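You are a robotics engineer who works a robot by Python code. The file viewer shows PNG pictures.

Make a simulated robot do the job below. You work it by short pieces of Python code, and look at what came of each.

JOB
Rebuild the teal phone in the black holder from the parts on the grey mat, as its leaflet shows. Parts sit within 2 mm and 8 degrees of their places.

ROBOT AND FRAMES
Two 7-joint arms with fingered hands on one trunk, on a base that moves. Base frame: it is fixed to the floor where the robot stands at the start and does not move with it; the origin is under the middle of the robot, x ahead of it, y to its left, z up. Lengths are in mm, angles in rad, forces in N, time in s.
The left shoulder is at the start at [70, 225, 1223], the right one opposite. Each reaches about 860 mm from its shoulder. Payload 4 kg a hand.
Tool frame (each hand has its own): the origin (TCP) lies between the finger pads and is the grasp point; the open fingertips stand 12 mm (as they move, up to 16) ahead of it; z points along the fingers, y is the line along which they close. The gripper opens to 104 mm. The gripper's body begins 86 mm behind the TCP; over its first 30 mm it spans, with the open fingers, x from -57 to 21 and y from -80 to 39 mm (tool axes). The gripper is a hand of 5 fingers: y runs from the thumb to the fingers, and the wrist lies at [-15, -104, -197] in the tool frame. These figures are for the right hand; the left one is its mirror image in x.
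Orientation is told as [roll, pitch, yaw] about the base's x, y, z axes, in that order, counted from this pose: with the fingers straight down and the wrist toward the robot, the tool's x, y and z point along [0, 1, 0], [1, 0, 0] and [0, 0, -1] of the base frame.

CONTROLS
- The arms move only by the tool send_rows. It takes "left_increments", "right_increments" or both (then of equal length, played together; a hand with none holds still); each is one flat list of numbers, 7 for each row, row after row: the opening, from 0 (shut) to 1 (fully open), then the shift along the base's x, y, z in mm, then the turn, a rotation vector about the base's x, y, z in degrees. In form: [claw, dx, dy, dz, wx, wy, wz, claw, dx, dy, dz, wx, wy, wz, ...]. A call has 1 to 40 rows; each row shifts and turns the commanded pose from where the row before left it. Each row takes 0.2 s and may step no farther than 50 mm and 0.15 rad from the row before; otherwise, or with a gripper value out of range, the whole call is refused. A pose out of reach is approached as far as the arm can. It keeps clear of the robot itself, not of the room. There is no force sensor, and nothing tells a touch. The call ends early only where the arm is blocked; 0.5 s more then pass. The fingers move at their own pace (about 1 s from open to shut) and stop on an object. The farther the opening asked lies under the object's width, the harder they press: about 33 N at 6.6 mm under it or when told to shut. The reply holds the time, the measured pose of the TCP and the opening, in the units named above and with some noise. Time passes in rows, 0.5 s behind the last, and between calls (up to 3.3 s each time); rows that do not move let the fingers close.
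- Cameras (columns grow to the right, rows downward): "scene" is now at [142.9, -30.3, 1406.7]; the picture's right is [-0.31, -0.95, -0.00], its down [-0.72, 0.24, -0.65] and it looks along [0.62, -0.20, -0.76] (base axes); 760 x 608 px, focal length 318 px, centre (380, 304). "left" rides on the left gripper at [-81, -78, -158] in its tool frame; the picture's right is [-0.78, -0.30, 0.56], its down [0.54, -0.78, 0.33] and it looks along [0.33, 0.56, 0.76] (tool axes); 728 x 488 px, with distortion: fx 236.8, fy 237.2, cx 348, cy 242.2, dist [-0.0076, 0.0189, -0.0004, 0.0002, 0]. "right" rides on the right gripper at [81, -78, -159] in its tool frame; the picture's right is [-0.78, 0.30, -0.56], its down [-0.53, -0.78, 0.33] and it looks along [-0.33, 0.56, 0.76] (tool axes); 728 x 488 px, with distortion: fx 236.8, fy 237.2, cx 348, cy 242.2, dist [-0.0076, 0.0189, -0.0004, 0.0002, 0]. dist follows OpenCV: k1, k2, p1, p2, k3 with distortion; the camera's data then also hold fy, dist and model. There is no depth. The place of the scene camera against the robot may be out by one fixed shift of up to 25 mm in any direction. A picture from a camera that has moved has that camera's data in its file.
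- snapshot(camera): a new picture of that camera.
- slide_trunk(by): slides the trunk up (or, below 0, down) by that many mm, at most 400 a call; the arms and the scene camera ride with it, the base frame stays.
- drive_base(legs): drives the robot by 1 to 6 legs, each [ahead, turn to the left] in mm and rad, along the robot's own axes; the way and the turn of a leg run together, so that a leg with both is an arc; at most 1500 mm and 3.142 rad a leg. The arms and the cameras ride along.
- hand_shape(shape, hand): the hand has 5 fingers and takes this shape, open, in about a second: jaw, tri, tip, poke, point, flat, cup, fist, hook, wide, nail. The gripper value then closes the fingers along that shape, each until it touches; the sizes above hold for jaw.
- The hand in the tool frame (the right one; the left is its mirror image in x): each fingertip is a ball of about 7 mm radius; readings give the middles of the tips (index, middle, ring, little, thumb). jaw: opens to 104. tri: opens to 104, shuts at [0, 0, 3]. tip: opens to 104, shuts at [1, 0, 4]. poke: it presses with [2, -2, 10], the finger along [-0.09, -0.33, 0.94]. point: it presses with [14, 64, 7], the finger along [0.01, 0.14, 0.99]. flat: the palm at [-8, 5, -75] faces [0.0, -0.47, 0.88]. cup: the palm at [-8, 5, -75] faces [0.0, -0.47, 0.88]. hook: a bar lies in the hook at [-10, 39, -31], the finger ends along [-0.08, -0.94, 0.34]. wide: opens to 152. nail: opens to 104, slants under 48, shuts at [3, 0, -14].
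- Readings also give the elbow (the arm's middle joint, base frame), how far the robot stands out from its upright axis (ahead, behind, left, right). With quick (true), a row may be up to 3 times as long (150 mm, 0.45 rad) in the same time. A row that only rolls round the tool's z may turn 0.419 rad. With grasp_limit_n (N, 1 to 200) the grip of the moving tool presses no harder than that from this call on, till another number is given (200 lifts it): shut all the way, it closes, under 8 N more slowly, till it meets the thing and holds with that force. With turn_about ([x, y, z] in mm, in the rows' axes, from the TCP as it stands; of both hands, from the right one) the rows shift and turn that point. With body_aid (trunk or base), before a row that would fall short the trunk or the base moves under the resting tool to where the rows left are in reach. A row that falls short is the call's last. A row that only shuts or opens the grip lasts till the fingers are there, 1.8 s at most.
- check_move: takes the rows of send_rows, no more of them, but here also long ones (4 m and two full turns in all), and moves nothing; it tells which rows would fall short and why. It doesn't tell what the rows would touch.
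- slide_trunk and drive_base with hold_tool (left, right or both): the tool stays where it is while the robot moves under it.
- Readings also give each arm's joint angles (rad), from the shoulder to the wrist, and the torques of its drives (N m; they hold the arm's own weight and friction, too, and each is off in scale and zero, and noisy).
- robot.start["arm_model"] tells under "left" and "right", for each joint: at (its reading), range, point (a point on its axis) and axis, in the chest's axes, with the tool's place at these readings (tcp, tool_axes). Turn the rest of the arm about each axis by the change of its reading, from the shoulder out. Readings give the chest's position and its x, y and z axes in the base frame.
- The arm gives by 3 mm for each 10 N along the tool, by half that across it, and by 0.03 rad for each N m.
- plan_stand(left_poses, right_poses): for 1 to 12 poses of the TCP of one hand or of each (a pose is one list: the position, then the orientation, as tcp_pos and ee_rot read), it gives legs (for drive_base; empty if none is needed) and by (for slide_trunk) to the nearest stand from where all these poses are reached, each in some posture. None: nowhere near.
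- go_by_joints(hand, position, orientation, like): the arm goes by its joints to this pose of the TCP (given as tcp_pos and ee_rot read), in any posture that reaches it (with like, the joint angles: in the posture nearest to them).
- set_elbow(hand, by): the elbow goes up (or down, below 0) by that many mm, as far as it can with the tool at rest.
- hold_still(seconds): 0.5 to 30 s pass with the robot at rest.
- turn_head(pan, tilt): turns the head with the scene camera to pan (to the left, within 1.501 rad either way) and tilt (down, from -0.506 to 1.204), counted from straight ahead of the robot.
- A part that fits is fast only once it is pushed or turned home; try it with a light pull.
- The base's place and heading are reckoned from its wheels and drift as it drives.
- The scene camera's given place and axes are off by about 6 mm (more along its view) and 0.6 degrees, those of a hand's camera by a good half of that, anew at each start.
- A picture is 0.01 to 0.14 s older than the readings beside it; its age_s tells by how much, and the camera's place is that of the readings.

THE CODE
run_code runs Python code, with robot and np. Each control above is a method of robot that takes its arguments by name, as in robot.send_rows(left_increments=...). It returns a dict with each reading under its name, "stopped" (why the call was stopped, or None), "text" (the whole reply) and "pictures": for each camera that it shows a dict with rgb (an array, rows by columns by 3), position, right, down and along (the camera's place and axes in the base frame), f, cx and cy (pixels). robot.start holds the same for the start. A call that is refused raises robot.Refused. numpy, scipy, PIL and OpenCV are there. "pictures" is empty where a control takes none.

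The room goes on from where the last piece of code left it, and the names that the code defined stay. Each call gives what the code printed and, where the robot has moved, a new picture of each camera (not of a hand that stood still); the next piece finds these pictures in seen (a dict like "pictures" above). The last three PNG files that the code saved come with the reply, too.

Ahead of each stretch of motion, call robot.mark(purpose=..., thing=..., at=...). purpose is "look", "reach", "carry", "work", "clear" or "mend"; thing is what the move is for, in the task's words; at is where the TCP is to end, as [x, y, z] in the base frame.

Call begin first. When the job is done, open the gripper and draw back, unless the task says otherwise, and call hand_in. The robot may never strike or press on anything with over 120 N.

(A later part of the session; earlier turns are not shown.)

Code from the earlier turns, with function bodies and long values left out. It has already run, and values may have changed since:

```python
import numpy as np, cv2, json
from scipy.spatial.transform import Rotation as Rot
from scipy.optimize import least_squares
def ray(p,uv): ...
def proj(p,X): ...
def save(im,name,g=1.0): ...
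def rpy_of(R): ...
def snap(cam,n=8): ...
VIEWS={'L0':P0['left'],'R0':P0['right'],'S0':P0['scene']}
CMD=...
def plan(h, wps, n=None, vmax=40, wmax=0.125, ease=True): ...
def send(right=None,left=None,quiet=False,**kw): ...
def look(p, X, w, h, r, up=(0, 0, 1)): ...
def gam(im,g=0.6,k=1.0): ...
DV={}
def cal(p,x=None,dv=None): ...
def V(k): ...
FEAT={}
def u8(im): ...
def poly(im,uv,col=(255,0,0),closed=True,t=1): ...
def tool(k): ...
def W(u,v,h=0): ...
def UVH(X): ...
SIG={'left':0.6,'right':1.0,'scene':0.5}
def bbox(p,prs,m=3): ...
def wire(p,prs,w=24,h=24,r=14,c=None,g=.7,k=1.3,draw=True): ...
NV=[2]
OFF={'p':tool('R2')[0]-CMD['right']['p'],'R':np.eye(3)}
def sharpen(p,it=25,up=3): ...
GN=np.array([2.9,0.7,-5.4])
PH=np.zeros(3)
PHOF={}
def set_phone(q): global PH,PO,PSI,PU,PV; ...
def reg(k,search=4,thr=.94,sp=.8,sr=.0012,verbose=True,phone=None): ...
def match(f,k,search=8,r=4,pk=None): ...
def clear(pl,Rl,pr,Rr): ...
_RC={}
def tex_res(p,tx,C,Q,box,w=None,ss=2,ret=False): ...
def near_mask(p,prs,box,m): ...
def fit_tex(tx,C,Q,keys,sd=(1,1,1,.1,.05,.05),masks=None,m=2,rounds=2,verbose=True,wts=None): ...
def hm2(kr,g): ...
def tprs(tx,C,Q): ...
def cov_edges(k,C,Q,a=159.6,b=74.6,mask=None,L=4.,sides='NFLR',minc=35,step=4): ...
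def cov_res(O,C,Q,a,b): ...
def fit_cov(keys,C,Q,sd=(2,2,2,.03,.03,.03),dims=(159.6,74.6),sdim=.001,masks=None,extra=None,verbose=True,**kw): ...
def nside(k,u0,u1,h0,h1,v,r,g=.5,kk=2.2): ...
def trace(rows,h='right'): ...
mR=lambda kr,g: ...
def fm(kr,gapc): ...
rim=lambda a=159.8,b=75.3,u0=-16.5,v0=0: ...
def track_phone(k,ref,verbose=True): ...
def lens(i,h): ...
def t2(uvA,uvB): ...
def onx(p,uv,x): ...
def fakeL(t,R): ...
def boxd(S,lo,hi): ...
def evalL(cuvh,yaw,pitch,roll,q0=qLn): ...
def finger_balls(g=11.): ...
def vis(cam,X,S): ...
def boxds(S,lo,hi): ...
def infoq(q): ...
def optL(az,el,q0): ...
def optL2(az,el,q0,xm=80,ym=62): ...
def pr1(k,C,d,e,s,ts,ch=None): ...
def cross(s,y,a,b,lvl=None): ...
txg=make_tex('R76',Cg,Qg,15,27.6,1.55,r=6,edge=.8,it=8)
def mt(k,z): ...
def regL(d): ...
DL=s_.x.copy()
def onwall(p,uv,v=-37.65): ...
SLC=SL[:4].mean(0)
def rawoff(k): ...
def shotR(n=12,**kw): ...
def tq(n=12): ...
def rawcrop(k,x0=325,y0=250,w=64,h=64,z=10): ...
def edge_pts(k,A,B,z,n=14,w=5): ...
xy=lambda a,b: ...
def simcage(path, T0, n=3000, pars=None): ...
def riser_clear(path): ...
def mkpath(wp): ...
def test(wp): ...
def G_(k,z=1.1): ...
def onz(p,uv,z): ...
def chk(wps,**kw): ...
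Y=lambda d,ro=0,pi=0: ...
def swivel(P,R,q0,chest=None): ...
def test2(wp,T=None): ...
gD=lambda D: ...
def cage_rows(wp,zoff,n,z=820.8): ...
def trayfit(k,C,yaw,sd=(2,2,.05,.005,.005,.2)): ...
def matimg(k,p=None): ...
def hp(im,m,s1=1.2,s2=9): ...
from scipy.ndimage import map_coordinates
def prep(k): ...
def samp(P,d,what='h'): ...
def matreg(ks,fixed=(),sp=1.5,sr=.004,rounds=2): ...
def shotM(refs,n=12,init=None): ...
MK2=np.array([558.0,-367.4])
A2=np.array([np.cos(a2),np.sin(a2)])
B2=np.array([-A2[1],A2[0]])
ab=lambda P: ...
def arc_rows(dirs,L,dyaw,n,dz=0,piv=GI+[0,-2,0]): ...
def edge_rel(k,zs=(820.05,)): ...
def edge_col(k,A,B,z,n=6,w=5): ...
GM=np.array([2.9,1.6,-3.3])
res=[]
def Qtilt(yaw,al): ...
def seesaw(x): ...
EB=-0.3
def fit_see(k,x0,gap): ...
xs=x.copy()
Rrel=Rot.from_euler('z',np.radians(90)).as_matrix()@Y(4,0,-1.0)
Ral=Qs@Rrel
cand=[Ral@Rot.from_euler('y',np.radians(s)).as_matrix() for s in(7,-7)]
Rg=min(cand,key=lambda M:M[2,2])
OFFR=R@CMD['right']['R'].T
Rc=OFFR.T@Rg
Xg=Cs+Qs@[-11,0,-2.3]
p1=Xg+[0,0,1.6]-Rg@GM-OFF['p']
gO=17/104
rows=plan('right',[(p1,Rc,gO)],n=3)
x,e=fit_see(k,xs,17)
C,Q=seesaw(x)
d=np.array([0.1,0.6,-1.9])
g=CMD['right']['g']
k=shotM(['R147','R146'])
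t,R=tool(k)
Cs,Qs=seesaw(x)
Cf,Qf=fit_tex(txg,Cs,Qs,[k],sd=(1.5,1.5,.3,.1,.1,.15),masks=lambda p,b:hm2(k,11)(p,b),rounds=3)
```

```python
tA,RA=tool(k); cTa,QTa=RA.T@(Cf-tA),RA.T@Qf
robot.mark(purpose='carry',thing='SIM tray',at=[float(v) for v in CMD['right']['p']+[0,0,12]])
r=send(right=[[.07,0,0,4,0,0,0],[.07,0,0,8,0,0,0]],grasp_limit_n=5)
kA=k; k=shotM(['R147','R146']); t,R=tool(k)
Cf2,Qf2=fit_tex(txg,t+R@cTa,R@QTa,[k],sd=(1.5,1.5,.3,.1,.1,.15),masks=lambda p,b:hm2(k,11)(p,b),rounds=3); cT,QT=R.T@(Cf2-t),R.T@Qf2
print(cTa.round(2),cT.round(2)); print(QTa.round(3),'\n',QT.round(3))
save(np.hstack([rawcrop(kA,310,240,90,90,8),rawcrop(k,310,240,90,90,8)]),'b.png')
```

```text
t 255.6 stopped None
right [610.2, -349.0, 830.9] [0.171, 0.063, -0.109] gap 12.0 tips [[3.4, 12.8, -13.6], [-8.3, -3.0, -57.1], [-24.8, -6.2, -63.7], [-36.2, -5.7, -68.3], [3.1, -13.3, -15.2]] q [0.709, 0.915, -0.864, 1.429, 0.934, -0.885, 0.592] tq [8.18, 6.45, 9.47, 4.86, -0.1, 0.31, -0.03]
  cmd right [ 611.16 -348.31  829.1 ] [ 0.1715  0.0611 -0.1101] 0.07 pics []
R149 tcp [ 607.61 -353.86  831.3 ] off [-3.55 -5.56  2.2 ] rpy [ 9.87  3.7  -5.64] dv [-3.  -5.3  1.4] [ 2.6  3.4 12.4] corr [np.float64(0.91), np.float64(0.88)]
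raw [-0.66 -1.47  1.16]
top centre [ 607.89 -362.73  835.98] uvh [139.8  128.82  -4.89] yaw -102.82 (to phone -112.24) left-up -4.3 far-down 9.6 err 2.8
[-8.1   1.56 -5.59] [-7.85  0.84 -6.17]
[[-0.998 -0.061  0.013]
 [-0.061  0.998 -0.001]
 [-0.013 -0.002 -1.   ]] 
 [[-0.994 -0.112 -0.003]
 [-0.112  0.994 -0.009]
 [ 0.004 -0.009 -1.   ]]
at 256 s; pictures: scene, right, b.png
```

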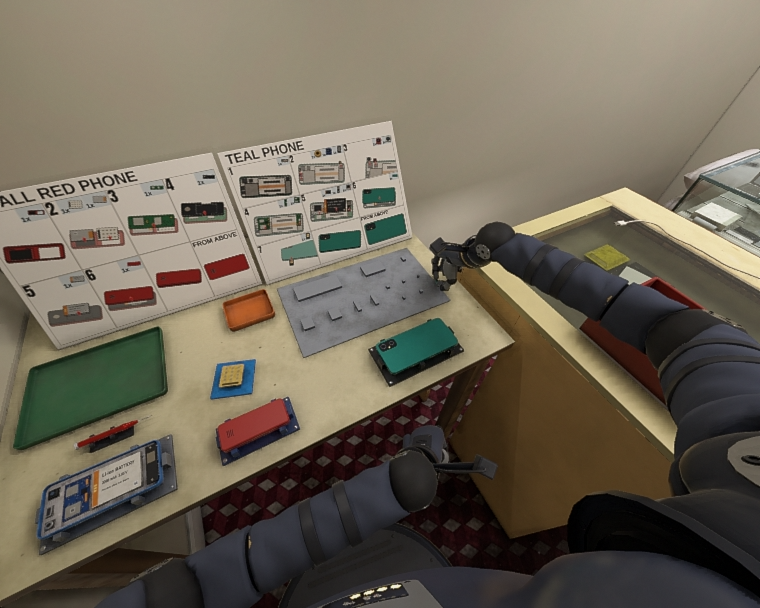

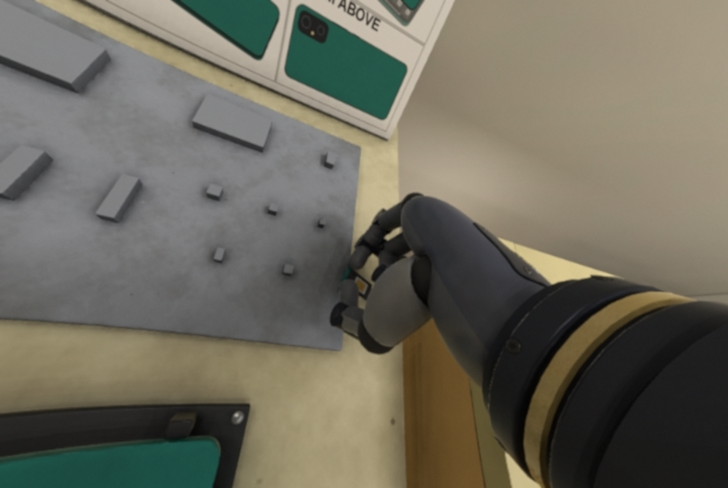

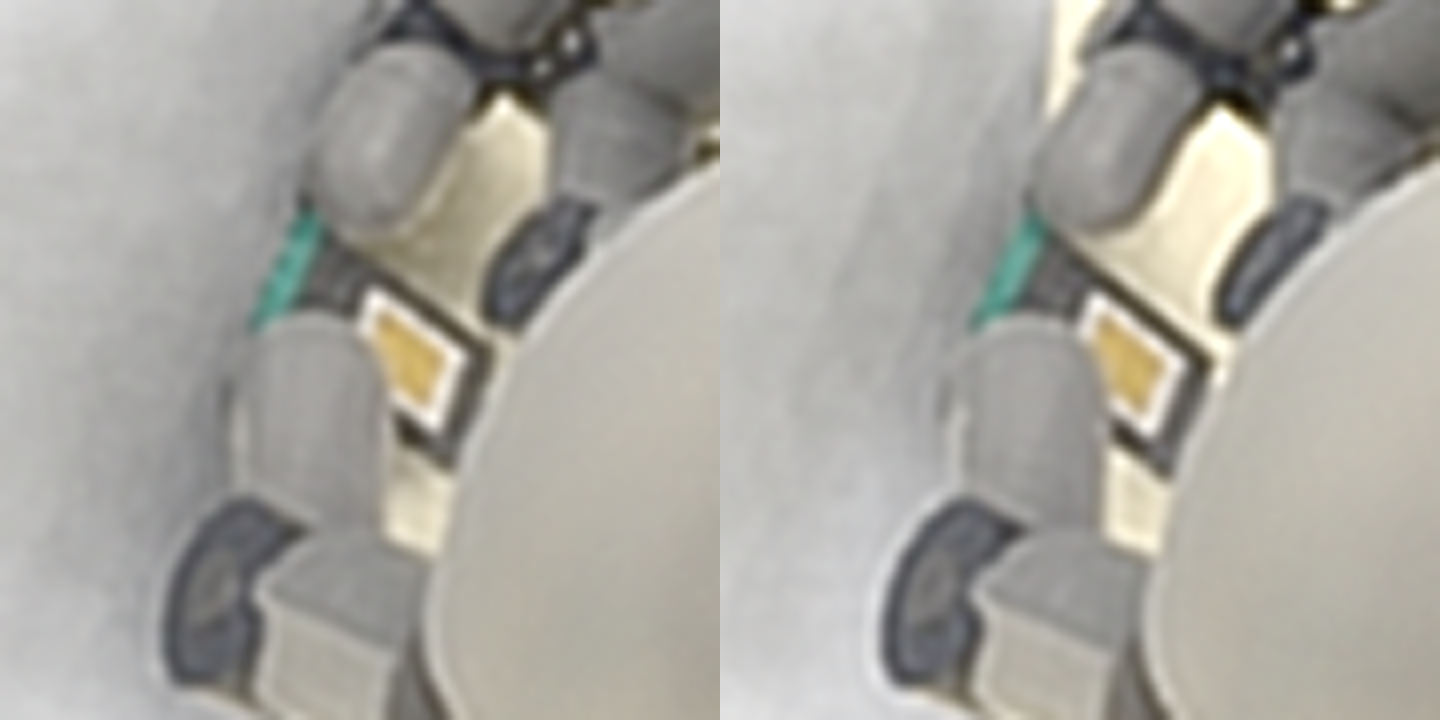

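```python
camT=np.array([81,-78,-159.]); cT0=cT+(camT-cT)*(2.1/153)
ang=np.arctan2(QT[1,0],QT[0,0]); QT0=np.array([[np.cos(ang),np.sin(ang),0],[np.sin(ang),-np.cos(ang),0],[0,0,-1.]]); print(QT0.round(3),np.linalg.det(QT0),cT0.round(2))
Qdes=np.c_[PV,-PU,[0,0,1.]]; print(Qdes.round(3),SLC)
Rd=Qdes@QT0.T; print(np.degrees(rpy_of(Rd)))
OFF['p']=np.array([-0.3,-2.5,-0.8])
Cd=W(SLC[0],SLC[1]-6.5-13.8,SLC[2]+.78); pd=Cd-Rd@cT0-OFF['p']; p0=CMD['right']['p']; print(pd,UVH(pd))
robot.mark(purpose='carry',thing='SIM tray',at=[float(v) for v in pd])
rows=plan('right',[(p0+[-22,16,20],Y(8,6,2),None),(np.r_[.5*(p0+pd)[:2],866],Y(58,1,0),None),(np.r_[pd[:2]+PV[:2]*6+PU[:2]*8,862],Y(98,0,0),None),(pd-PV*3+[0,0,14],Rd,None),(pd,Rd,None)],vmax=28,wmax=.13)
for P,R,g in trace(rows):
    tt_=P+OFF['p']; cs=np.array([UVH(tt_+R@(cT0+QT0@[x_,y_,-1.55])) for x_ in(-13.8,13.8) for y_ in(-7.5,7.5)]).reshape(-1,3)
    print(np.ravel(UVH(tt_+R@GN)).round(0),'tray v max',cs[:,1].max().round(0),'h min',cs[:,2].min().round(0),round(np.degrees(rpy_of(R))[2]),clear(CMD['left']['p'],CMD['left']['R'],P,R).round(0))
print(robot.check_move(right_increments=[float(v) for v in rows.ravel()])['text'][:40])
```

```text
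[[-0.994 -0.112  0.   ]
 [-0.112  0.994  0.   ]
 [ 0.     0.    -1.   ]] 1.0 [-6.63 -0.24 -8.27]
[[ 0.987 -0.164  0.   ]
 [ 0.164  0.987  0.   ]
 [ 0.    -0.     1.   ]] [-62.41484127 -37.65        -1.79905401]
[  0.          0.        105.8674155]
[ 384.39227948 -192.87971311  832.37145543] [-64.32930321 -63.86176384  -8.49126075]
[125. 133.  -4.] tray v max 142.0 h min -7.0 -5 266.0
[122. 131.  -0.] tray v max 139.0 h min -3.0 -2 264.0
[118. 127.   4.] tray v max 136.0 h min 2.0 0 262.0
[114. 123.   9.] tray v max 131.0 h min 7.0 4 259.0
[108. 117.  12.] tray v max 125.0 h min 11.0 7 255.0
[101. 110.  16.] tray v max 118.0 h min 14.0 13 249.0
[ 93. 101.  19.] tray v max 110.0 h min 18.0 19 241.0
[84. 91. 22.] tray v max 103.0 h min 21.0 25 228.0
[74. 80. 25.] tray v max 94.0 h min 24.0 32 215.0
[63. 68. 27.] tray v max 84.0 h min 27.0 39 202.0
[51. 55. 29.] tray v max 73.0 h min 29.0 46 190.0
[38. 41. 30.] tray v max 61.0 h min 30.0 54 178.0
[25. 27. 30.] tray v max 49.0 h min 31.0 61 168.0
[10. 10. 30.] tray v max 33.0 h min 31.0 68 157.0
[-7. -9. 29.] tray v max 15.0 h min 30.0 74 135.0
[-24. -27.  29.] tray v max -2.0 h min 30.0 81 112.0
[-38. -42.  28.] tray v max -18.0 h min 29.0 87 93.0
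[-49. -54.  27.] tray v max -30.0 h min 28.0 93 78.0
[-55. -62.  26.] tray v max -38.0 h min 27.0 98 67.0
[-59. -67.  21.] tray v max -43.0 h min 22.0 102 58.0
[-62. -70.  14.] tray v max -47.0 h min 15.0 104 50.0
[-62. -70.   7.] tray v max -47.0 h min 9.0 106 45.0
[-62. -69.   1.] tray v max -46.0 h min 2.0 106 42.0
[-62. -68.  -4.] tray v max -44.0 h min -3.0 106 41.0
every row is in reach
right fingertips a
at 256 s; pictures: scene
```

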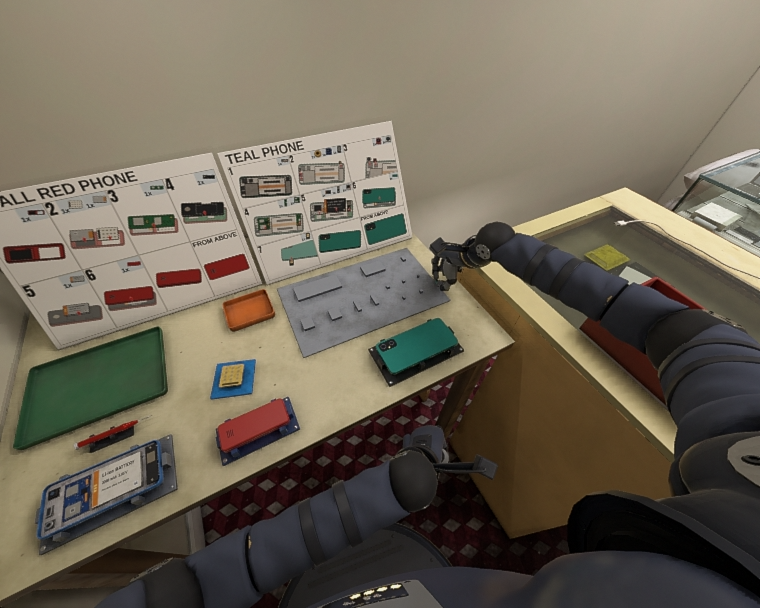

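```python
r=send(right=rows,grasp_limit_n=5)
def shotP(n=14):
    NV[0]+=1; i=NV[0]; kr,kl='R%d'%i,'L%d'%i
    VIEWS[kr]=snap('right',n); VIEWS[kr]['cmd']=dict(CMD['right']); VIEWS[kl]=snap('left',n); PHOF[kl]=PH.copy()
    VIEWS[kl].update({a:VIEWS['L128'][a] for a in('position','right','down','along')}); DV[kl]=DL.copy()
    return kr,kl
kr,kl=shotP()
for n_ in['silv','redc','batQ2','spkQ2','mot2','t_sim']: FEAT[n_]['static']=False
FEAT['lensT']['static']=True
reg(kr,search=6,thr=.85,sp=2,sr=.004); t,R=tool(kr); print('off',(t-CMD['right']['p']).round(2),rawoff(kr).round(2),np.degrees(rpy_of(R)).round(2))
save(rawcrop(kr,310,230,90,90,9),'b.png')
a=[cv2.resize(u8(gam(np.clip(sharpen(V(z),6)['rgb'][33:113,47:147],0,255),.55,1.8)),None,fx=8,fy=8,interpolation=cv2.INTER_CUBIC) for z in('L128',kl)]
save(np.hstack(a),'a.png')
```

```text
t 260.8 stopped None
right [384.1, -193.7, 833.8] [0.001, -0.002, 1.848] gap 11.9 tips [[4.1, 12.2, -14.6], [-8.3, -3.0, -57.1], [-25.4, -4.6, -63.2], [-36.2, -5.7, -68.3], [3.1, -13.3, -15.2]] q [0.653, 0.998, -1.025, 1.878, 1.667, -1.185, -1.227] tq [6.31, 5.52, 8.56, 5.52, 0.55, 0.02, 0.07]
  cmd right [ 384.39 -192.88  832.37] [-0.      0.      1.8477] 0.07 pics []
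R150 2 rms 0.29 []
off [-0.09 -2.23 -0.66] [-0.77 -0.55  0.42] [  0.21  -0.19 105.84]
at 261 s; pictures: scene, right, b.png, a.png
```

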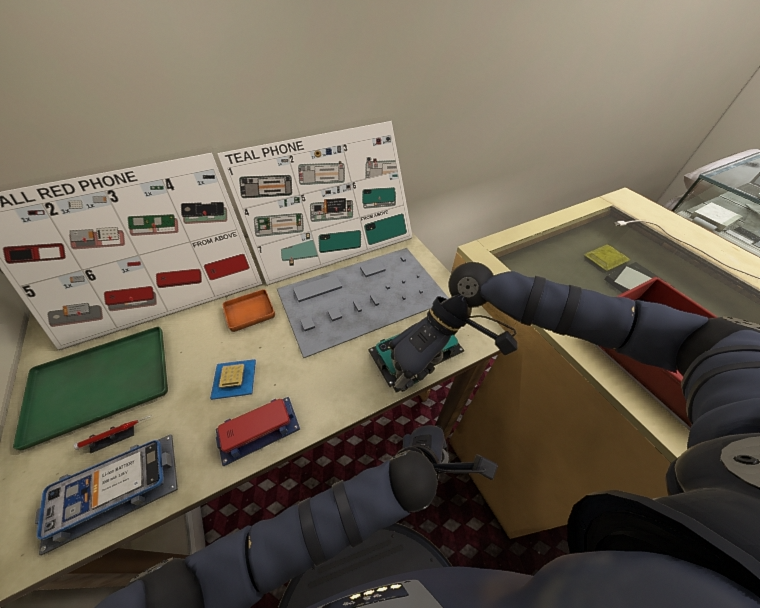

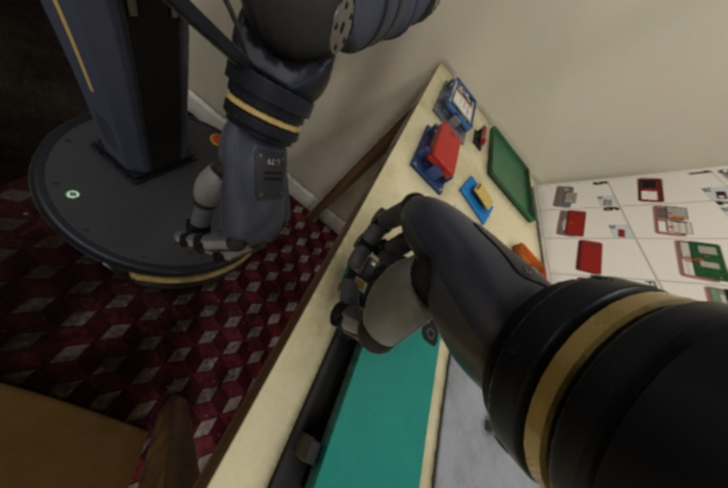

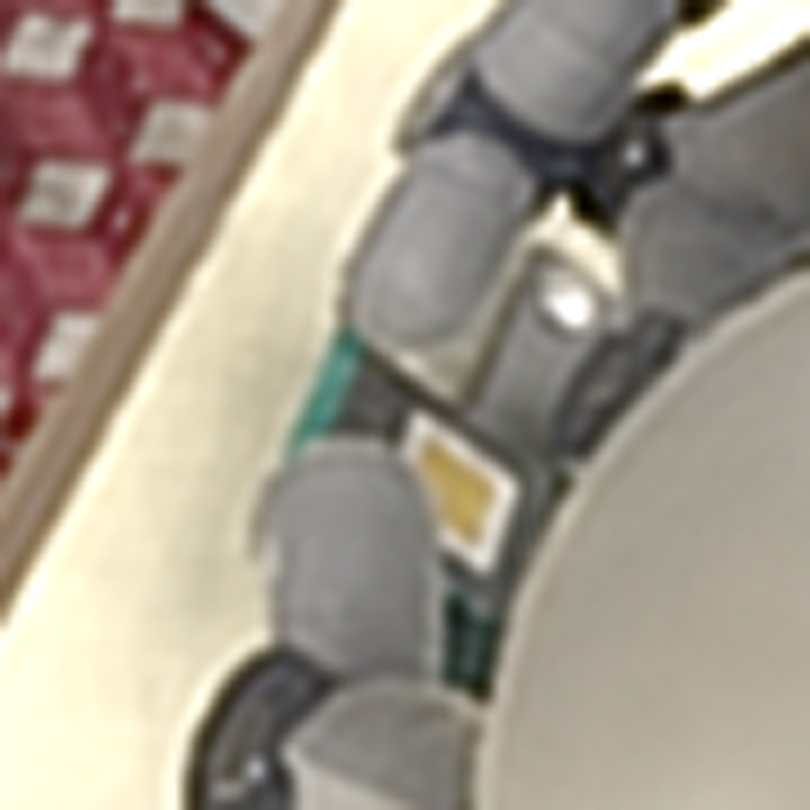

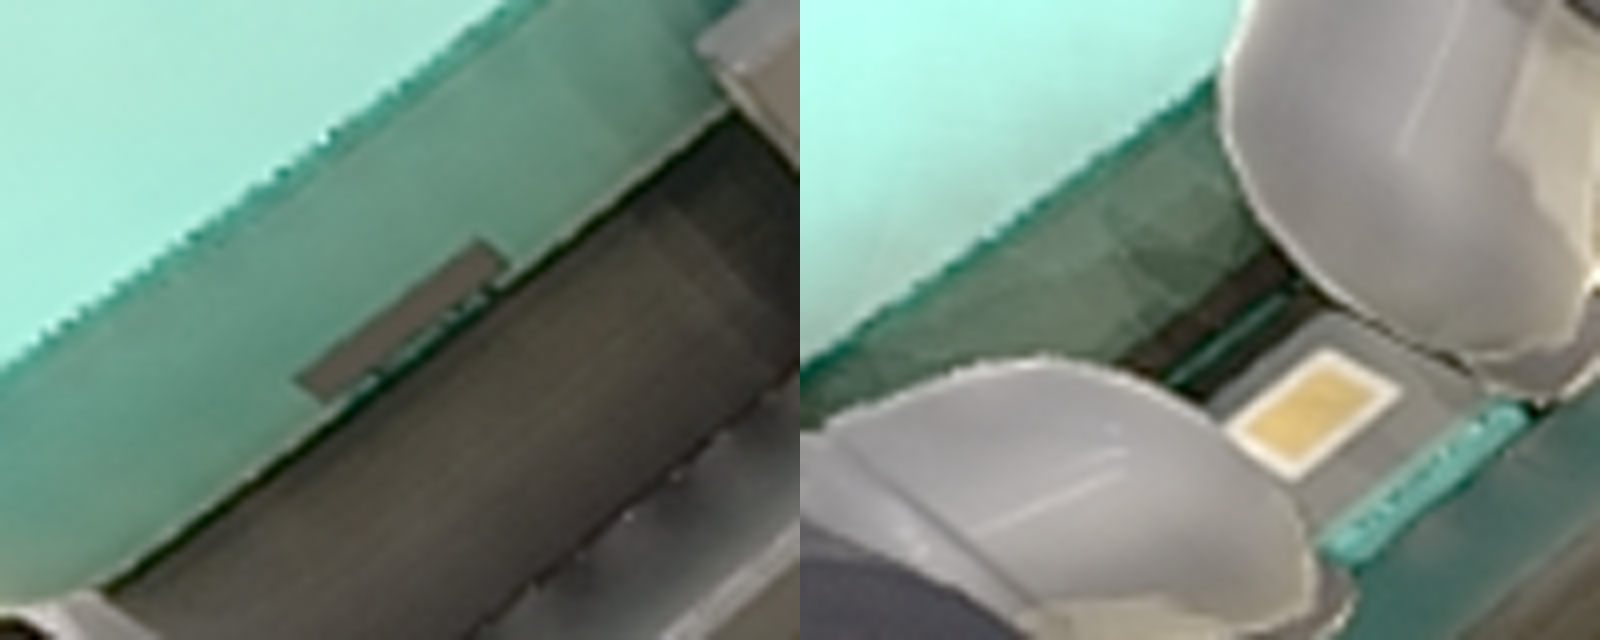

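```python
print(SIG)
def lshift(ka,kb,boxes=((20,20,60,60),(150,0,260,60),(0,130,120,200),(200,100,330,200))):
    for x0,y0,x1,y1 in boxes:
        A=np.log(VIEWS[ka]['rgb'][y0:y1,x0:x1].mean(2)+8).astype(np.float32); B=np.log(VIEWS[kb]['rgb'][y0:y1,x0:x1].mean(2)+8).astype(np.float32)
        try:
            cc,Wm=cv2.findTransformECC(A,B,np.eye(2,3,dtype=np.float32),cv2.MOTION_TRANSLATION,(3,100,1e-6),None,3); print((x0,y0),round(cc,3),Wm[:,2].round(2))
        except Exception as e: print('fail')
lshift('L128',kl)
save(np.vstack([u8(gam(np.clip(VIEWS[z]['rgb'][:260],0,255),.55,1.5)) for z in('L128',kl)]).repeat(2,0).repeat(2,1),'a.png')
```

```text
{'left': 0.6, 'right': 1.0, 'scene': 0.5}
fail
(150, 0) 0.973 [ 0.72 -0.64]
(0, 130) 0.917 [ 0.58 -0.31]
(200, 100) 0.975 [ 0.11 -0.23]
at 261 s; pictures: a.png
```

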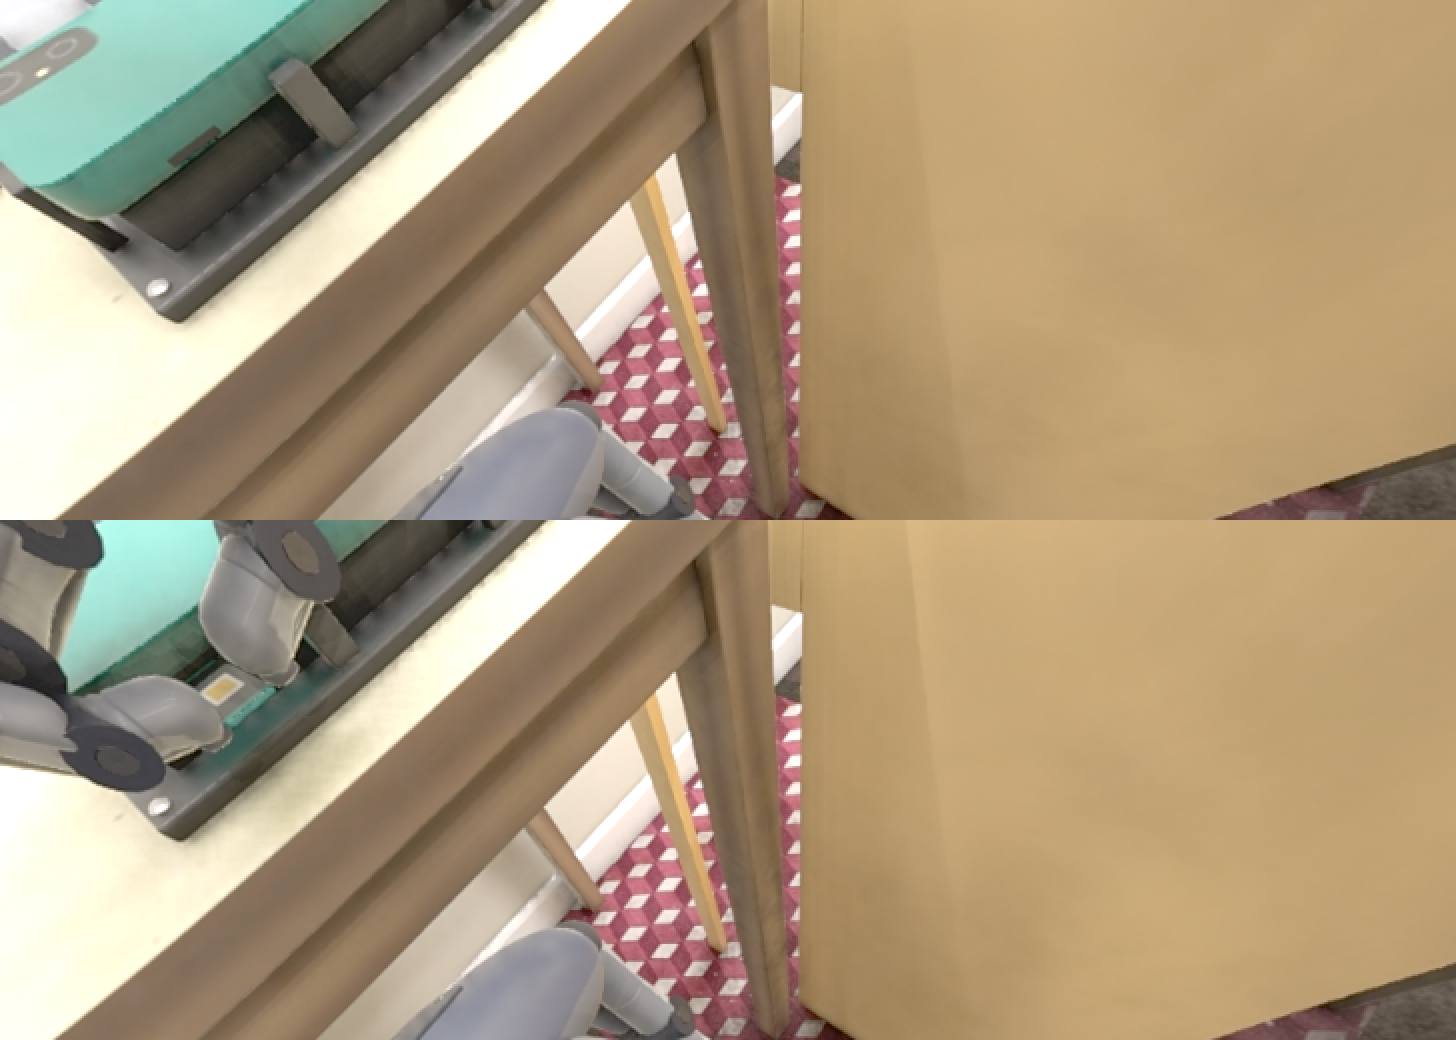

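```python
LP=[((70,136,88,153),-17.),((158,52,182,76),-12.),((226,0,256,16),-14.),((74,150,104,164),-20.)]
def regL2(kl,verbose=True):
    DV[kl]=DL.copy(); p0=V('L128'); Xs=[];Us=[]
    for (x0,y0,x1,y1),h in LP:
        A=np.log(VIEWS['L128']['rgb'].mean(2)+8).astype(np.float32); B=np.log(VIEWS[kl]['rgb'].mean(2)+8).astype(np.float32)
        hp_=lambda a:cv2.GaussianBlur(a,(0,0),.7)-cv2.GaussianBlur(a,(0,0),3)
        Wm=np.array([[1,0,x0+.6],[0,1,y0-.6]],np.float32)
        try: cc,Wm=cv2.findTransformECC(hp_(A)[y0:y1,x0:x1].copy(),hp_(B),Wm,cv2.MOTION_TRANSLATION,(3,100,1e-6),None,1)
        except Exception: continue
        d=Wm[:,2]-[x0,y0]; c=np.array([(x0+x1)/2,(y0+y1)/2])
        if verbose: print('  ',c,round(cc,2),d.round(2))
        if cc>.8: Xs.append(onz(p0,c,W(0,0,h)[2])); Us.append(c+d)
    Xs=np.array(Xs);Us=np.array(Us); f=lambda d:np.r_[((proj(cal(VIEWS[kl],None,DL+np.r_[d,0,0,0]),Xs)-Us)/.1).ravel(),d/.6]
    s=least_squares(f,np.zeros(3),loss='soft_l1'); DV[kl]=DL+np.r_[s.x,0,0,0]; print(kl,'cam shift uvh',np.array([s.x@PU,s.x@PV,s.x[2]]).round(2),'res',(s.fun[:-3]*.1).round(2))
regL2(kl)
def lview(k,w=44,h=26,r=30,c=None,lines=(),it=6,g=.55,kk=1.9):
    im,to,bk=look(sharpen(V(k),it),W(*(SLC+[0,0,-2])) if c is None else c,w,h,r); im=u8(gam(np.clip(im,0,255),g,kk)).copy()
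    for P,col in lines: poly(im,to(P),col)
    return im,to,bk
SLOT=np.array([W(u,-37.65,h) for u,h in[(-70.32,-2.67),(-54.51,-2.67),(-54.51,-.93),(-70.32,-.93)]])
A_,_,_=lview('L128',lines=[(SLOT,(255,255,0))],r=26); B_,toB,bkB=lview(kl,lines=[(SLOT,(255,255,0))],r=26)
save(np.vstack([A_,B_]),'a.png')
```

```text
[ 79.  144.5] 0.96 [ 0.8  -0.77]
   [170.  64.] 0.88 [ 0.55 -0.37]
   [241.   8.] 0.98 [ 0.17 -0.22]
   [ 89. 157.] 0.99 [ 0.77 -0.84]
L150 cam shift uvh [-0.51 -0.63  0.22] res [ 0.03  0.04 -0.11 -0.07  0.01 -0.01  0.03  0.05]
at 261 s; pictures: a.png
```

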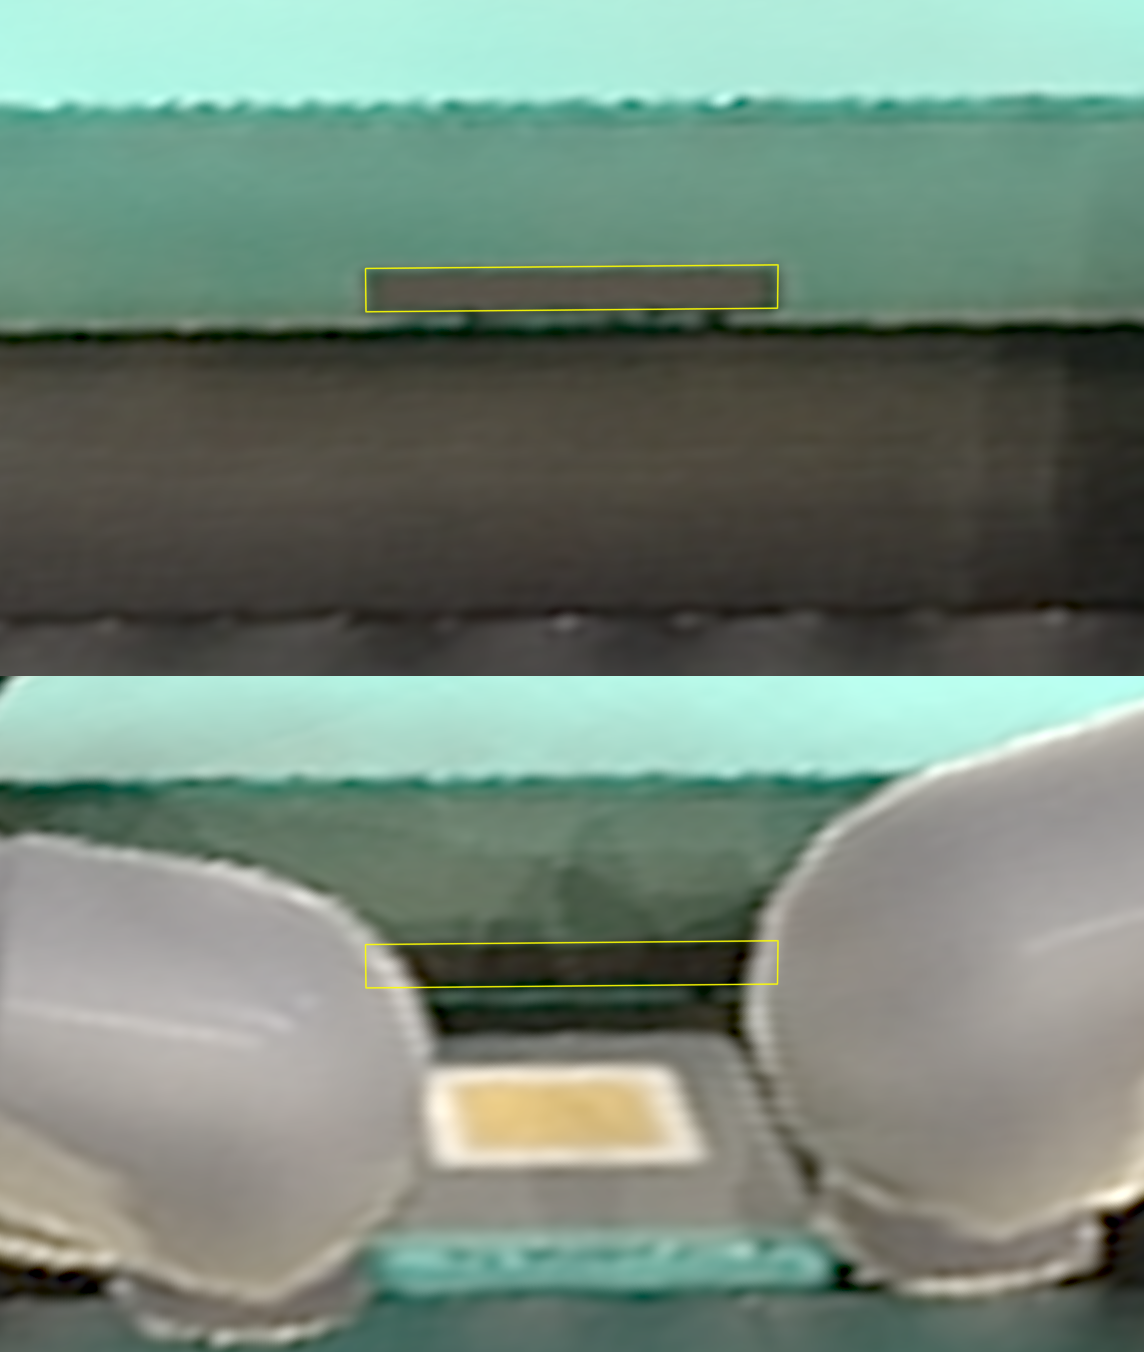

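```python
for n_ in['hs2n','hsNL','lensT','hs1n']: print(n_,np.ravel(UVH(FEAT[n_]['X'])).round(2),FEAT[n_]['ref'],match(FEAT[n_],kr,6))
save(cv2.resize(u8(gam(np.clip(txg['T'],0,255),.6,1.6)),None,fx=4,fy=4,interpolation=cv2.INTER_CUBIC),'b.png')
im=cv2.resize(u8(gam(np.clip(V(kr)['rgb'][230:488,260:480],0,255),.55,1.7)),None,fx=4,fy=4,interpolation=cv2.INTER_CUBIC)
for P in([W(u,-37.65,5.55) for u in np.linspace(-70,70,15)],[W(u,37.65,5.55) for u in np.linspace(-70,70,15)],[W(u,-37.65,-3.3) for u in np.linspace(-70,70,15)]):
    for q in proj(V(kr),np.array(P)): cv2.circle(im,(int((q[0]-260+.5)*4),int((q[1]-230+.5)*4)),1,(255,0,255),-1)
save(im,'a.png')
```

```text
hs2n [-100.06  -43.14  -16.36] R124 (array([372.8411319 , 263.08458013]), 0.926581621170044, array([0.24790949, 0.13371131]))
hsNL [-99.9  -42.93 -16.4 ] R95 (array([373.61982118, 263.06602715]), 0.8697958588600159, array([-0.59946337,  0.0810794 ]))
lensT [-72.3  23.6   7.1] R126 (array([430.92894586, 324.69592106]), 0.31828394532203674, array([2.2930087 , 2.45770564]))
hs1n [-101.63   40.96  -16.36] R124 None
at 261 s; pictures: b.png, a.png
```

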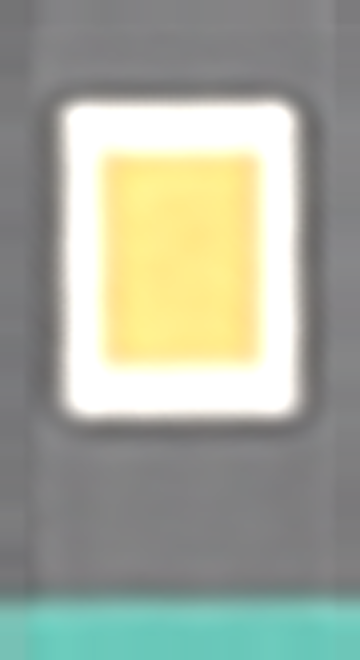

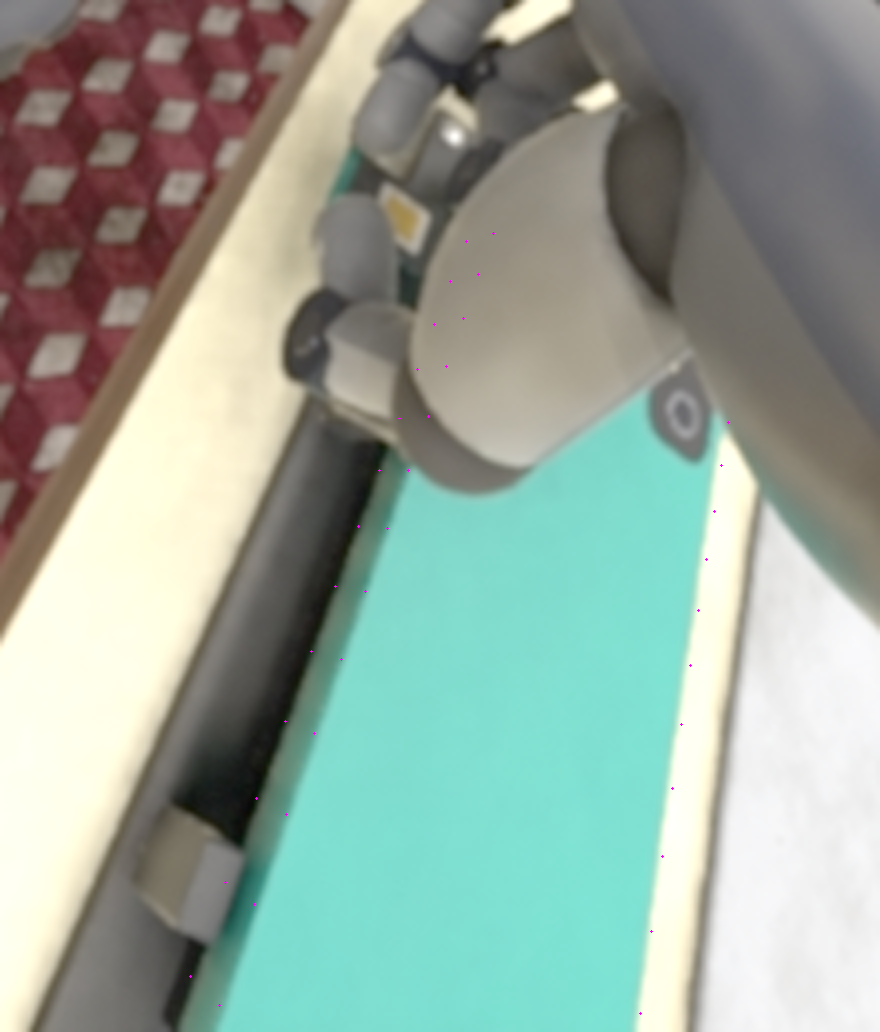

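```python
def mk_tx(sw=9.2,sl=12.7,sx=3.0,gw=6.3,gl=8.7,cap=2.5,a=15,b=27.6,t=1.55,r=10):
    ys=a/2-(np.arange(int(a*r))+.5)/r; xs=b/2-(np.arange(int(b*r))+.5)/r; Xx,Yy=np.meshgrid(xs,ys,indexing='ij')
    box=lambda x0,x1,w:(np.clip((Xx-x0)*r+.5,0,1)*np.clip((x1-Xx)*r+.5,0,1)*np.clip((w/2-abs(Yy))*r+.5,0,1))[...,None]
    T0_=txg['T']; body=T0_[125:140,20:70].mean((0,1)); wh=T0_[28:34,30:60].mean((0,1)); go=T0_[50:80,35:55].mean((0,1)); te=T0_[155:,20:70].mean((0,1))
    T=np.zeros((*Xx.shape,3))+body
    for m,c in((box(sx-sl/2,sx+sl/2,sw),wh),(box(sx-gl/2,sx+gl/2,gw),go),(box(-20,-b/2+cap,40),te)): T=T*(1-m)+c*m
    return dict(T=T.astype(np.float32),a=a,b=b,t=t,r=r)
txn=mk_tx()
def lmask(kl,P,shift=None):
    M=np.zeros(VIEWS[kl]['rgb'].shape[:2],np.uint8); cv2.fillPoly(M,[np.round(P*8).astype(np.int32)],1,shift=3); return M
LPOLY=np.array([(450,338),(735,338),(748,420),(795,530),(815,575),(815,640),(385,640),(385,560),(432,480),(446,400)],float)
ML={kl:lmask(kl,bkB(LPOLY))}
def mask2(kr,kl):
    mR=hm2(kr,11)
    def mk(p,b): return mR(p,b) if p['cam']=='right' else ML[kl][b[1]:b[3],b[0]:b[2]].astype(float)
    return mk
t,R=tool(kr)
for tx_ in(txg,txn):
    C1,Q1=t+R@cT0+[0,0,-1],R@QT0
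    C1,Q1=fit_tex(tx_,C1,Q1,[kr,kl],sd=(2,2,2,.06,.06,.1),masks=mask2(kr,kl),rounds=4); print('  in tool',(R.T@(C1-t)).round(2),'tip',np.ravel(UVH(C1+Q1@[13.8,0,-.775])).round(2),'cap',np.ravel(UVH(C1+Q1@[-13.8,0,-.775])).round(2))
def tlines(C,Q,a=15,b=27.6,t=1.55):
    f=lambda L:C+np.array(L,float)@Q.T
    return [(f([(-b/2,-a/2,0),(b/2,-a/2,0),(b/2,a/2,0),(-b/2,a/2,0)]),(255,0,255)),(f([(-b/2,-a/2,0),(-b/2,a/2,0),(-b/2,a/2,-t),(-b/2,-a/2,-t)]),(255,0,255)),(f([(-3.15,-4.4,0),(9.15,-4.4,0),(9.15,4.4,0),(-3.15,4.4,0)]),(255,0,0))]
B_,_,_=lview(kl,w=26,h=22,r=38,c=W(-62,-37.65,-6),lines=[(SLOT,(255,255,0))]+tlines(C1,Q1))
save(np.hstack([B_,cv2.resize(wire(V(kr),tprs(txn,C1,Q1),32,38,22,g=.5,k=2),(704,836))]),'a.png')
```

```text
top centre [ 390.76 -192.76  838.94] uvh [-63.41 -57.55  -1.93] yaw 12.98 (to phone 3.56) left-up 0.8 far-down 3.7 err 4.5
  in tool [-6.83  0.52 -7.25] tip [-64.27 -43.86  -3.6 ] cap [-62.56 -71.35  -1.8 ]
top centre [ 390.75 -192.83  838.95] uvh [-63.34 -57.58  -1.92] yaw 12.73 (to phone 3.31) left-up 0.6 far-down 3.6 err 4.8
  in tool [-6.8   0.45 -7.26] tip [-64.14 -43.88  -3.56] cap [-62.55 -71.38  -1.82]
at 261 s; pictures: a.png
```

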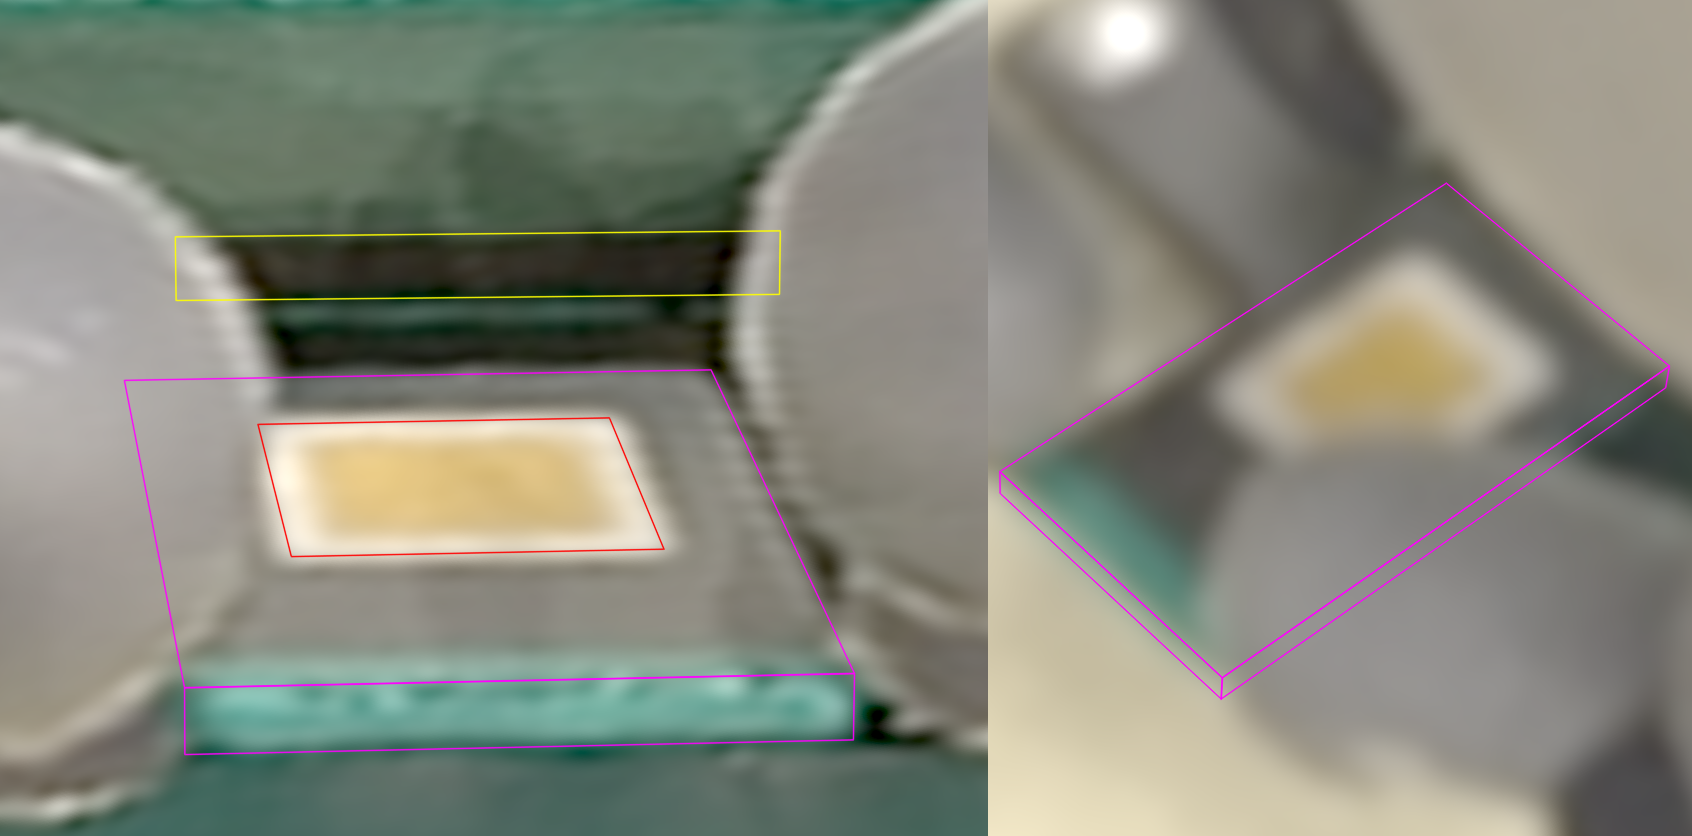

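```python
def ledge(k,P0,P1,nrm,n=6,w=1.0,ch=None,sign=0):
    # offsets (mm, along nrm) of the steepest change beside the line P0-P1
    p=V(k); I=p['rgb'].astype(np.float32); I=I.mean(2) if ch is None else ch(I); s=np.arange(-w,w+.001,w/40); out=[]
    for j in range(n):
        ts=(j+np.linspace(.04,.96,12))/n; X=(P0+(P1-P0)*ts[:,None])[:,None]+nrm*s[None,:,None]; uv=proj(p,X.reshape(-1,3))
        pr=map_coordinates(I,[uv[:,1],uv[:,0]],order=3,mode='nearest').reshape(len(ts),-1).mean(0); d=np.gradient(pr); d=np.abs(d) if sign==0 else d*sign
        j0=np.argmax(d[4:-4])+4; ww=np.clip(d-.6*d[j0],0,None); ww[np.abs(s-s[j0])>.6*w]=0; out.append((ww*s).sum()/ww.sum())
    return np.array(out)
Z=np.array([0,0,1.])
def slopes(k,C,Q,which=None):
    f=lambda *L:C+Q@np.array(L,float); out={}
    for nm,A,B,nr,w,sg in[('capbot',f(-13.8,6.5,-1.55),f(-13.8,-6.5,-1.55),Z,.9,1),('capin',f(-11.3,6,0),f(-11.3,-6,0),Z,.8,-1),('simnear',f(-3.15,3.8,0),f(-3.15,-3.8,0),Z,.7,1),('simfar',f(9.15,3.4,0),f(9.15,-3.8,0),Z,.7,-1),('far',f(13.8,3,0),f(13.8,-6.5,0),Z,.8,-1),
        ('slottop',W(-67,-37.65,-.93),W(-56.5,-37.65,-.93),Z,.9,1),('wallbot',W(-66,-37.65,-3.3),W(-56.5,-37.65,-3.3),Z,.6,1),('cover',W(-76,-37.65,5.55),W(-53,-37.65,5.55),Z,1.,1),
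        ('simR',f(-2,-4.4,0),f(8,-4.4,0),PU,.9,-1),('simL',f(-2,4.4,0),f(5,4.4,0),PU,.9,1),('capR',f(-13.8,-7.5,-.4),f(-13.8,-7.5,-1.2),PU,.9,-1),('capL',f(-13.8,7.5,-.4),f(-13.8,7.5,-1.2),PU,.9,1)]:
        if which and nm not in which: continue
        o=ledge(k,A,B,nr,n=5,w=w,sign=sg,ch=(lambda I:I[...,1]-I[...,0]) if nm in('capin','capL') else None); L=np.linalg.norm(B-A); q=np.polyfit((np.arange(5)-2)/5*L,o,1)
        print('%8s'%nm,o.round(2),'mean %.2f slope %.2f deg'%(q[1],np.degrees(q[0]))); out[nm]=q
    return out
slopes(kl,C1,Q1); print('L128'); slopes('L128',C1,Q1,('slottop','wallbot','cover'))
print(ledge('L128',W(-78,-37.65,-3.3),W(-42,-37.65,-3.3),Z,n=8,w=.9,sign=1).round(2),ledge('L128',W(-70,-37.65,-.93),W(-55,-37.65,-.93),Z,n=6,w=.9,sign=1).round(2))
```

```text
capbot [0.17 0.29 0.22 0.2  0.2 ] mean 0.22 slope -0.04 deg
   capin [-0.29 -0.23 -0.21 -0.39 -0.47] mean -0.32 slope -1.23 deg
 simnear [-0.14 -0.15 -0.15 -0.17 -0.16] mean -0.15 slope -0.27 deg
  simfar [0.14 0.16 0.14 0.14 0.13] mean 0.14 slope -0.22 deg
     far [0.12 0.1  0.16 0.08 0.11] mean 0.11 slope -0.16 deg
 slottop [-0.02  0.01 -0.07  0.08  0.01] mean 0.00 slope 0.34 deg
 wallbot [-0.06 -0.01 -0.05 -0.02  0.03] mean -0.02 slope 0.55 deg
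   cover [0.18 0.12 0.14 0.18 0.11] mean 0.15 slope -0.10 deg
    simR [0.26 0.26 0.26 0.29 0.3 ] mean 0.27 slope 0.36 deg
    simL [-0.24 -0.22 -0.23 -0.19 -0.13] mean -0.20 slope 1.06 deg
    capR [-0.25 -0.09 -0.03 -0.01 -0.01] mean -0.08 slope 19.57 deg
    capL [0.02 0.03 0.05 0.06 0.07] mean 0.05 slope 4.38 deg
L128
 slottop [-0.01 -0.03 -0.07 -0.02 -0.06] mean -0.04 slope -0.23 deg
 wallbot [-0.01  0.01  0.07  0.02  0.02] mean 0.03 slope 0.20 deg
   cover [0.06 0.09 0.11 0.08 0.08] mean 0.08 slope 0.03 deg
[-0.01 -0.    0.02  0.03  0.01  0.01 -0.02 -0.02] [-0.06 -0.01 -0.03 -0.06 -0.05 -0.05]
at 261 s; pictures: none, as the robot has not moved
```

```python
TH=1.3; txn=mk_tx(cap=1.8,t=TH)
Q1c=Q1@Rot.from_euler('x',np.radians(.2)).as_matrix()
def tray_move(C,Q,t,tipuvh,Qd=Qdes,gainR=1.):
    tip=C+Q@[13.8,0,-TH/2]; dR=Rot.from_rotvec(Rot.from_matrix(Qd@Q.T).as_rotvec()*gainR).as_matrix()
    return CMD['right']['p']+(W(*tipuvh)-tip)+(dR-np.eye(3))@(t-tip),dR@CMD['right']['R']
pn,Rn=tray_move(C1,Q1c,t,(SLC[0],-37.65-1.8,SLC[2])); print(pn-CMD['right']['p'],np.degrees(rpy_of(Rn)))
robot.mark(purpose='carry',thing='SIM tray',at=[float(v) for v in pn])
cT1,QT1=R.T@(C1-t),R.T@Q1c
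r=send(right=plan('right',[(pn,Rn,None)],n=3),grasp_limit_n=5)
def measure(cT,QT,pol=None,sd=(1,1,1,.02,.02,.02)):
    kr,kl=shotP(); regL2(kl,verbose=False); reg(kr,search=6,thr=.85,sp=2,sr=.004); t,R=tool(kr); print('off',(t-CMD['right']['p']).round(2),rawoff(kr).round(2),np.degrees(rpy_of(R)).round(2))
    C,Q=t+R@cT,R@QT
    # the mask rides with the tray
    P=POLY3@Q.T+C; ML[kl]=lmask(kl,proj(V(kl),P))
    for _ in range(2):
        C,Q=fit_tex(txn,C,Q,[kr,kl],sd=sd,masks=mask2(kr,kl),rounds=2,verbose=_==1); ML[kl]=lmask(kl,proj(V(kl),POLY3@Q.T+C))
    print('  in tool',(R.T@(C-t)).round(2),'tip',np.ravel(UVH(C+Q@[13.8,0,-TH/2])).round(2),'cap',np.ravel(UVH(C+Q@[-13.8,0,-TH/2])).round(2))
    B_,_,_=lview(kl,w=30,h=20,r=34,c=W(-62,-37.65,-3.5),lines=[(SLOT,(255,255,0))]+tlines(C,Q,t=TH)); A_,_,_=lview(kl,w=30,h=20,r=34,c=W(-62,-37.65,-3.5))
    save(np.vstack([B_,A_]),'a.png'); return kr,kl,C,Q,t,R
pL=V('L150'); D_=ray(pL,bkB(LPOLY+[[0,12],[0,12],[0,0],[0,0],[0,0],[0,0],[0,0],[0,0],[0,0],[0,0]])); n_=-Q1[:,0]; Xp=pL['position']+D_*(((C1-10*Q1[:,0]-pL['position'])@n_)/(D_@n_))[:,None]; POLY3=(Xp-C1)@Q1
POLY3[:2,2]+=1.5
kr,kl,C2,Q2,t,R=measure(cT1,QT1)
_=slopes(kl,C2,Q2,('capbot','simnear','simfar','far','simR','simL','cover'))
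```

```text
[4.7837287  0.14703404 0.36432105] [ -3.56801934   1.00825992 102.55213649]
t 261.8 stopped None
right [389.0, -195.8, 833.2] [-0.066, 0.022, 1.795] gap 11.9 tips [[4.1, 12.2, -14.6], [-8.3, -3.0, -57.1], [-25.4, -4.6, -63.2], [-36.2, -5.7, -68.3], [3.1, -13.3, -15.2]] q [0.627, 1.03, -1.016, 1.93, 1.602, -1.101, -1.185] tq [6.04, 5.29, 8.37, 5.48, 0.52, 0.08, -0.02]
  cmd right [ 389.18 -192.73  832.74] [-0.0623  0.0176  1.7899] 0.07 pics []
L151 cam shift uvh [-0.53 -0.48  0.15] res [ 0.05  0.06 -0.16 -0.09  0.06  0.03 -0.01 -0.  ]
R151 1 rms 0.0 []
off [ 0.25 -2.63 -1.52] [ 1.19 -2.22 -0.74] [ -3.6    1.06 102.87]
top centre [ 395.08 -193.7   839.36] uvh [-61.77 -53.45  -1.51] yaw 9.84 (to phone 0.42) left-up -0.3 far-down -0.6 err 4.5
  in tool [-6.39  0.2  -7.76] tip [-61.86 -39.64  -2.01] cap [-61.66 -67.24  -2.3 ]
  capbot [0.18 0.22 0.21 0.22 0.19] mean 0.20 slope 0.05 deg
 simnear [-0.1  -0.12 -0.1  -0.09 -0.11] mean -0.10 slope 0.02 deg
  simfar [0.12 0.12 0.13 0.14 0.13] mean 0.13 slope 0.15 deg
     far [0.06 0.03 0.05 0.04 0.06] mean 0.05 slope -0.01 deg
   cover [0.12 0.09 0.12 0.12 0.07] mean 0.10 slope -0.08 deg
    simR [0.25 0.28 0.3  0.31 0.34] mean 0.30 slope 0.58 deg
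    simL [-0.23 -0.21 -0.18 -0.16 -0.16] mean -0.19 slope 0.77 deg
at 262 s; pictures: scene, right, a.png
```

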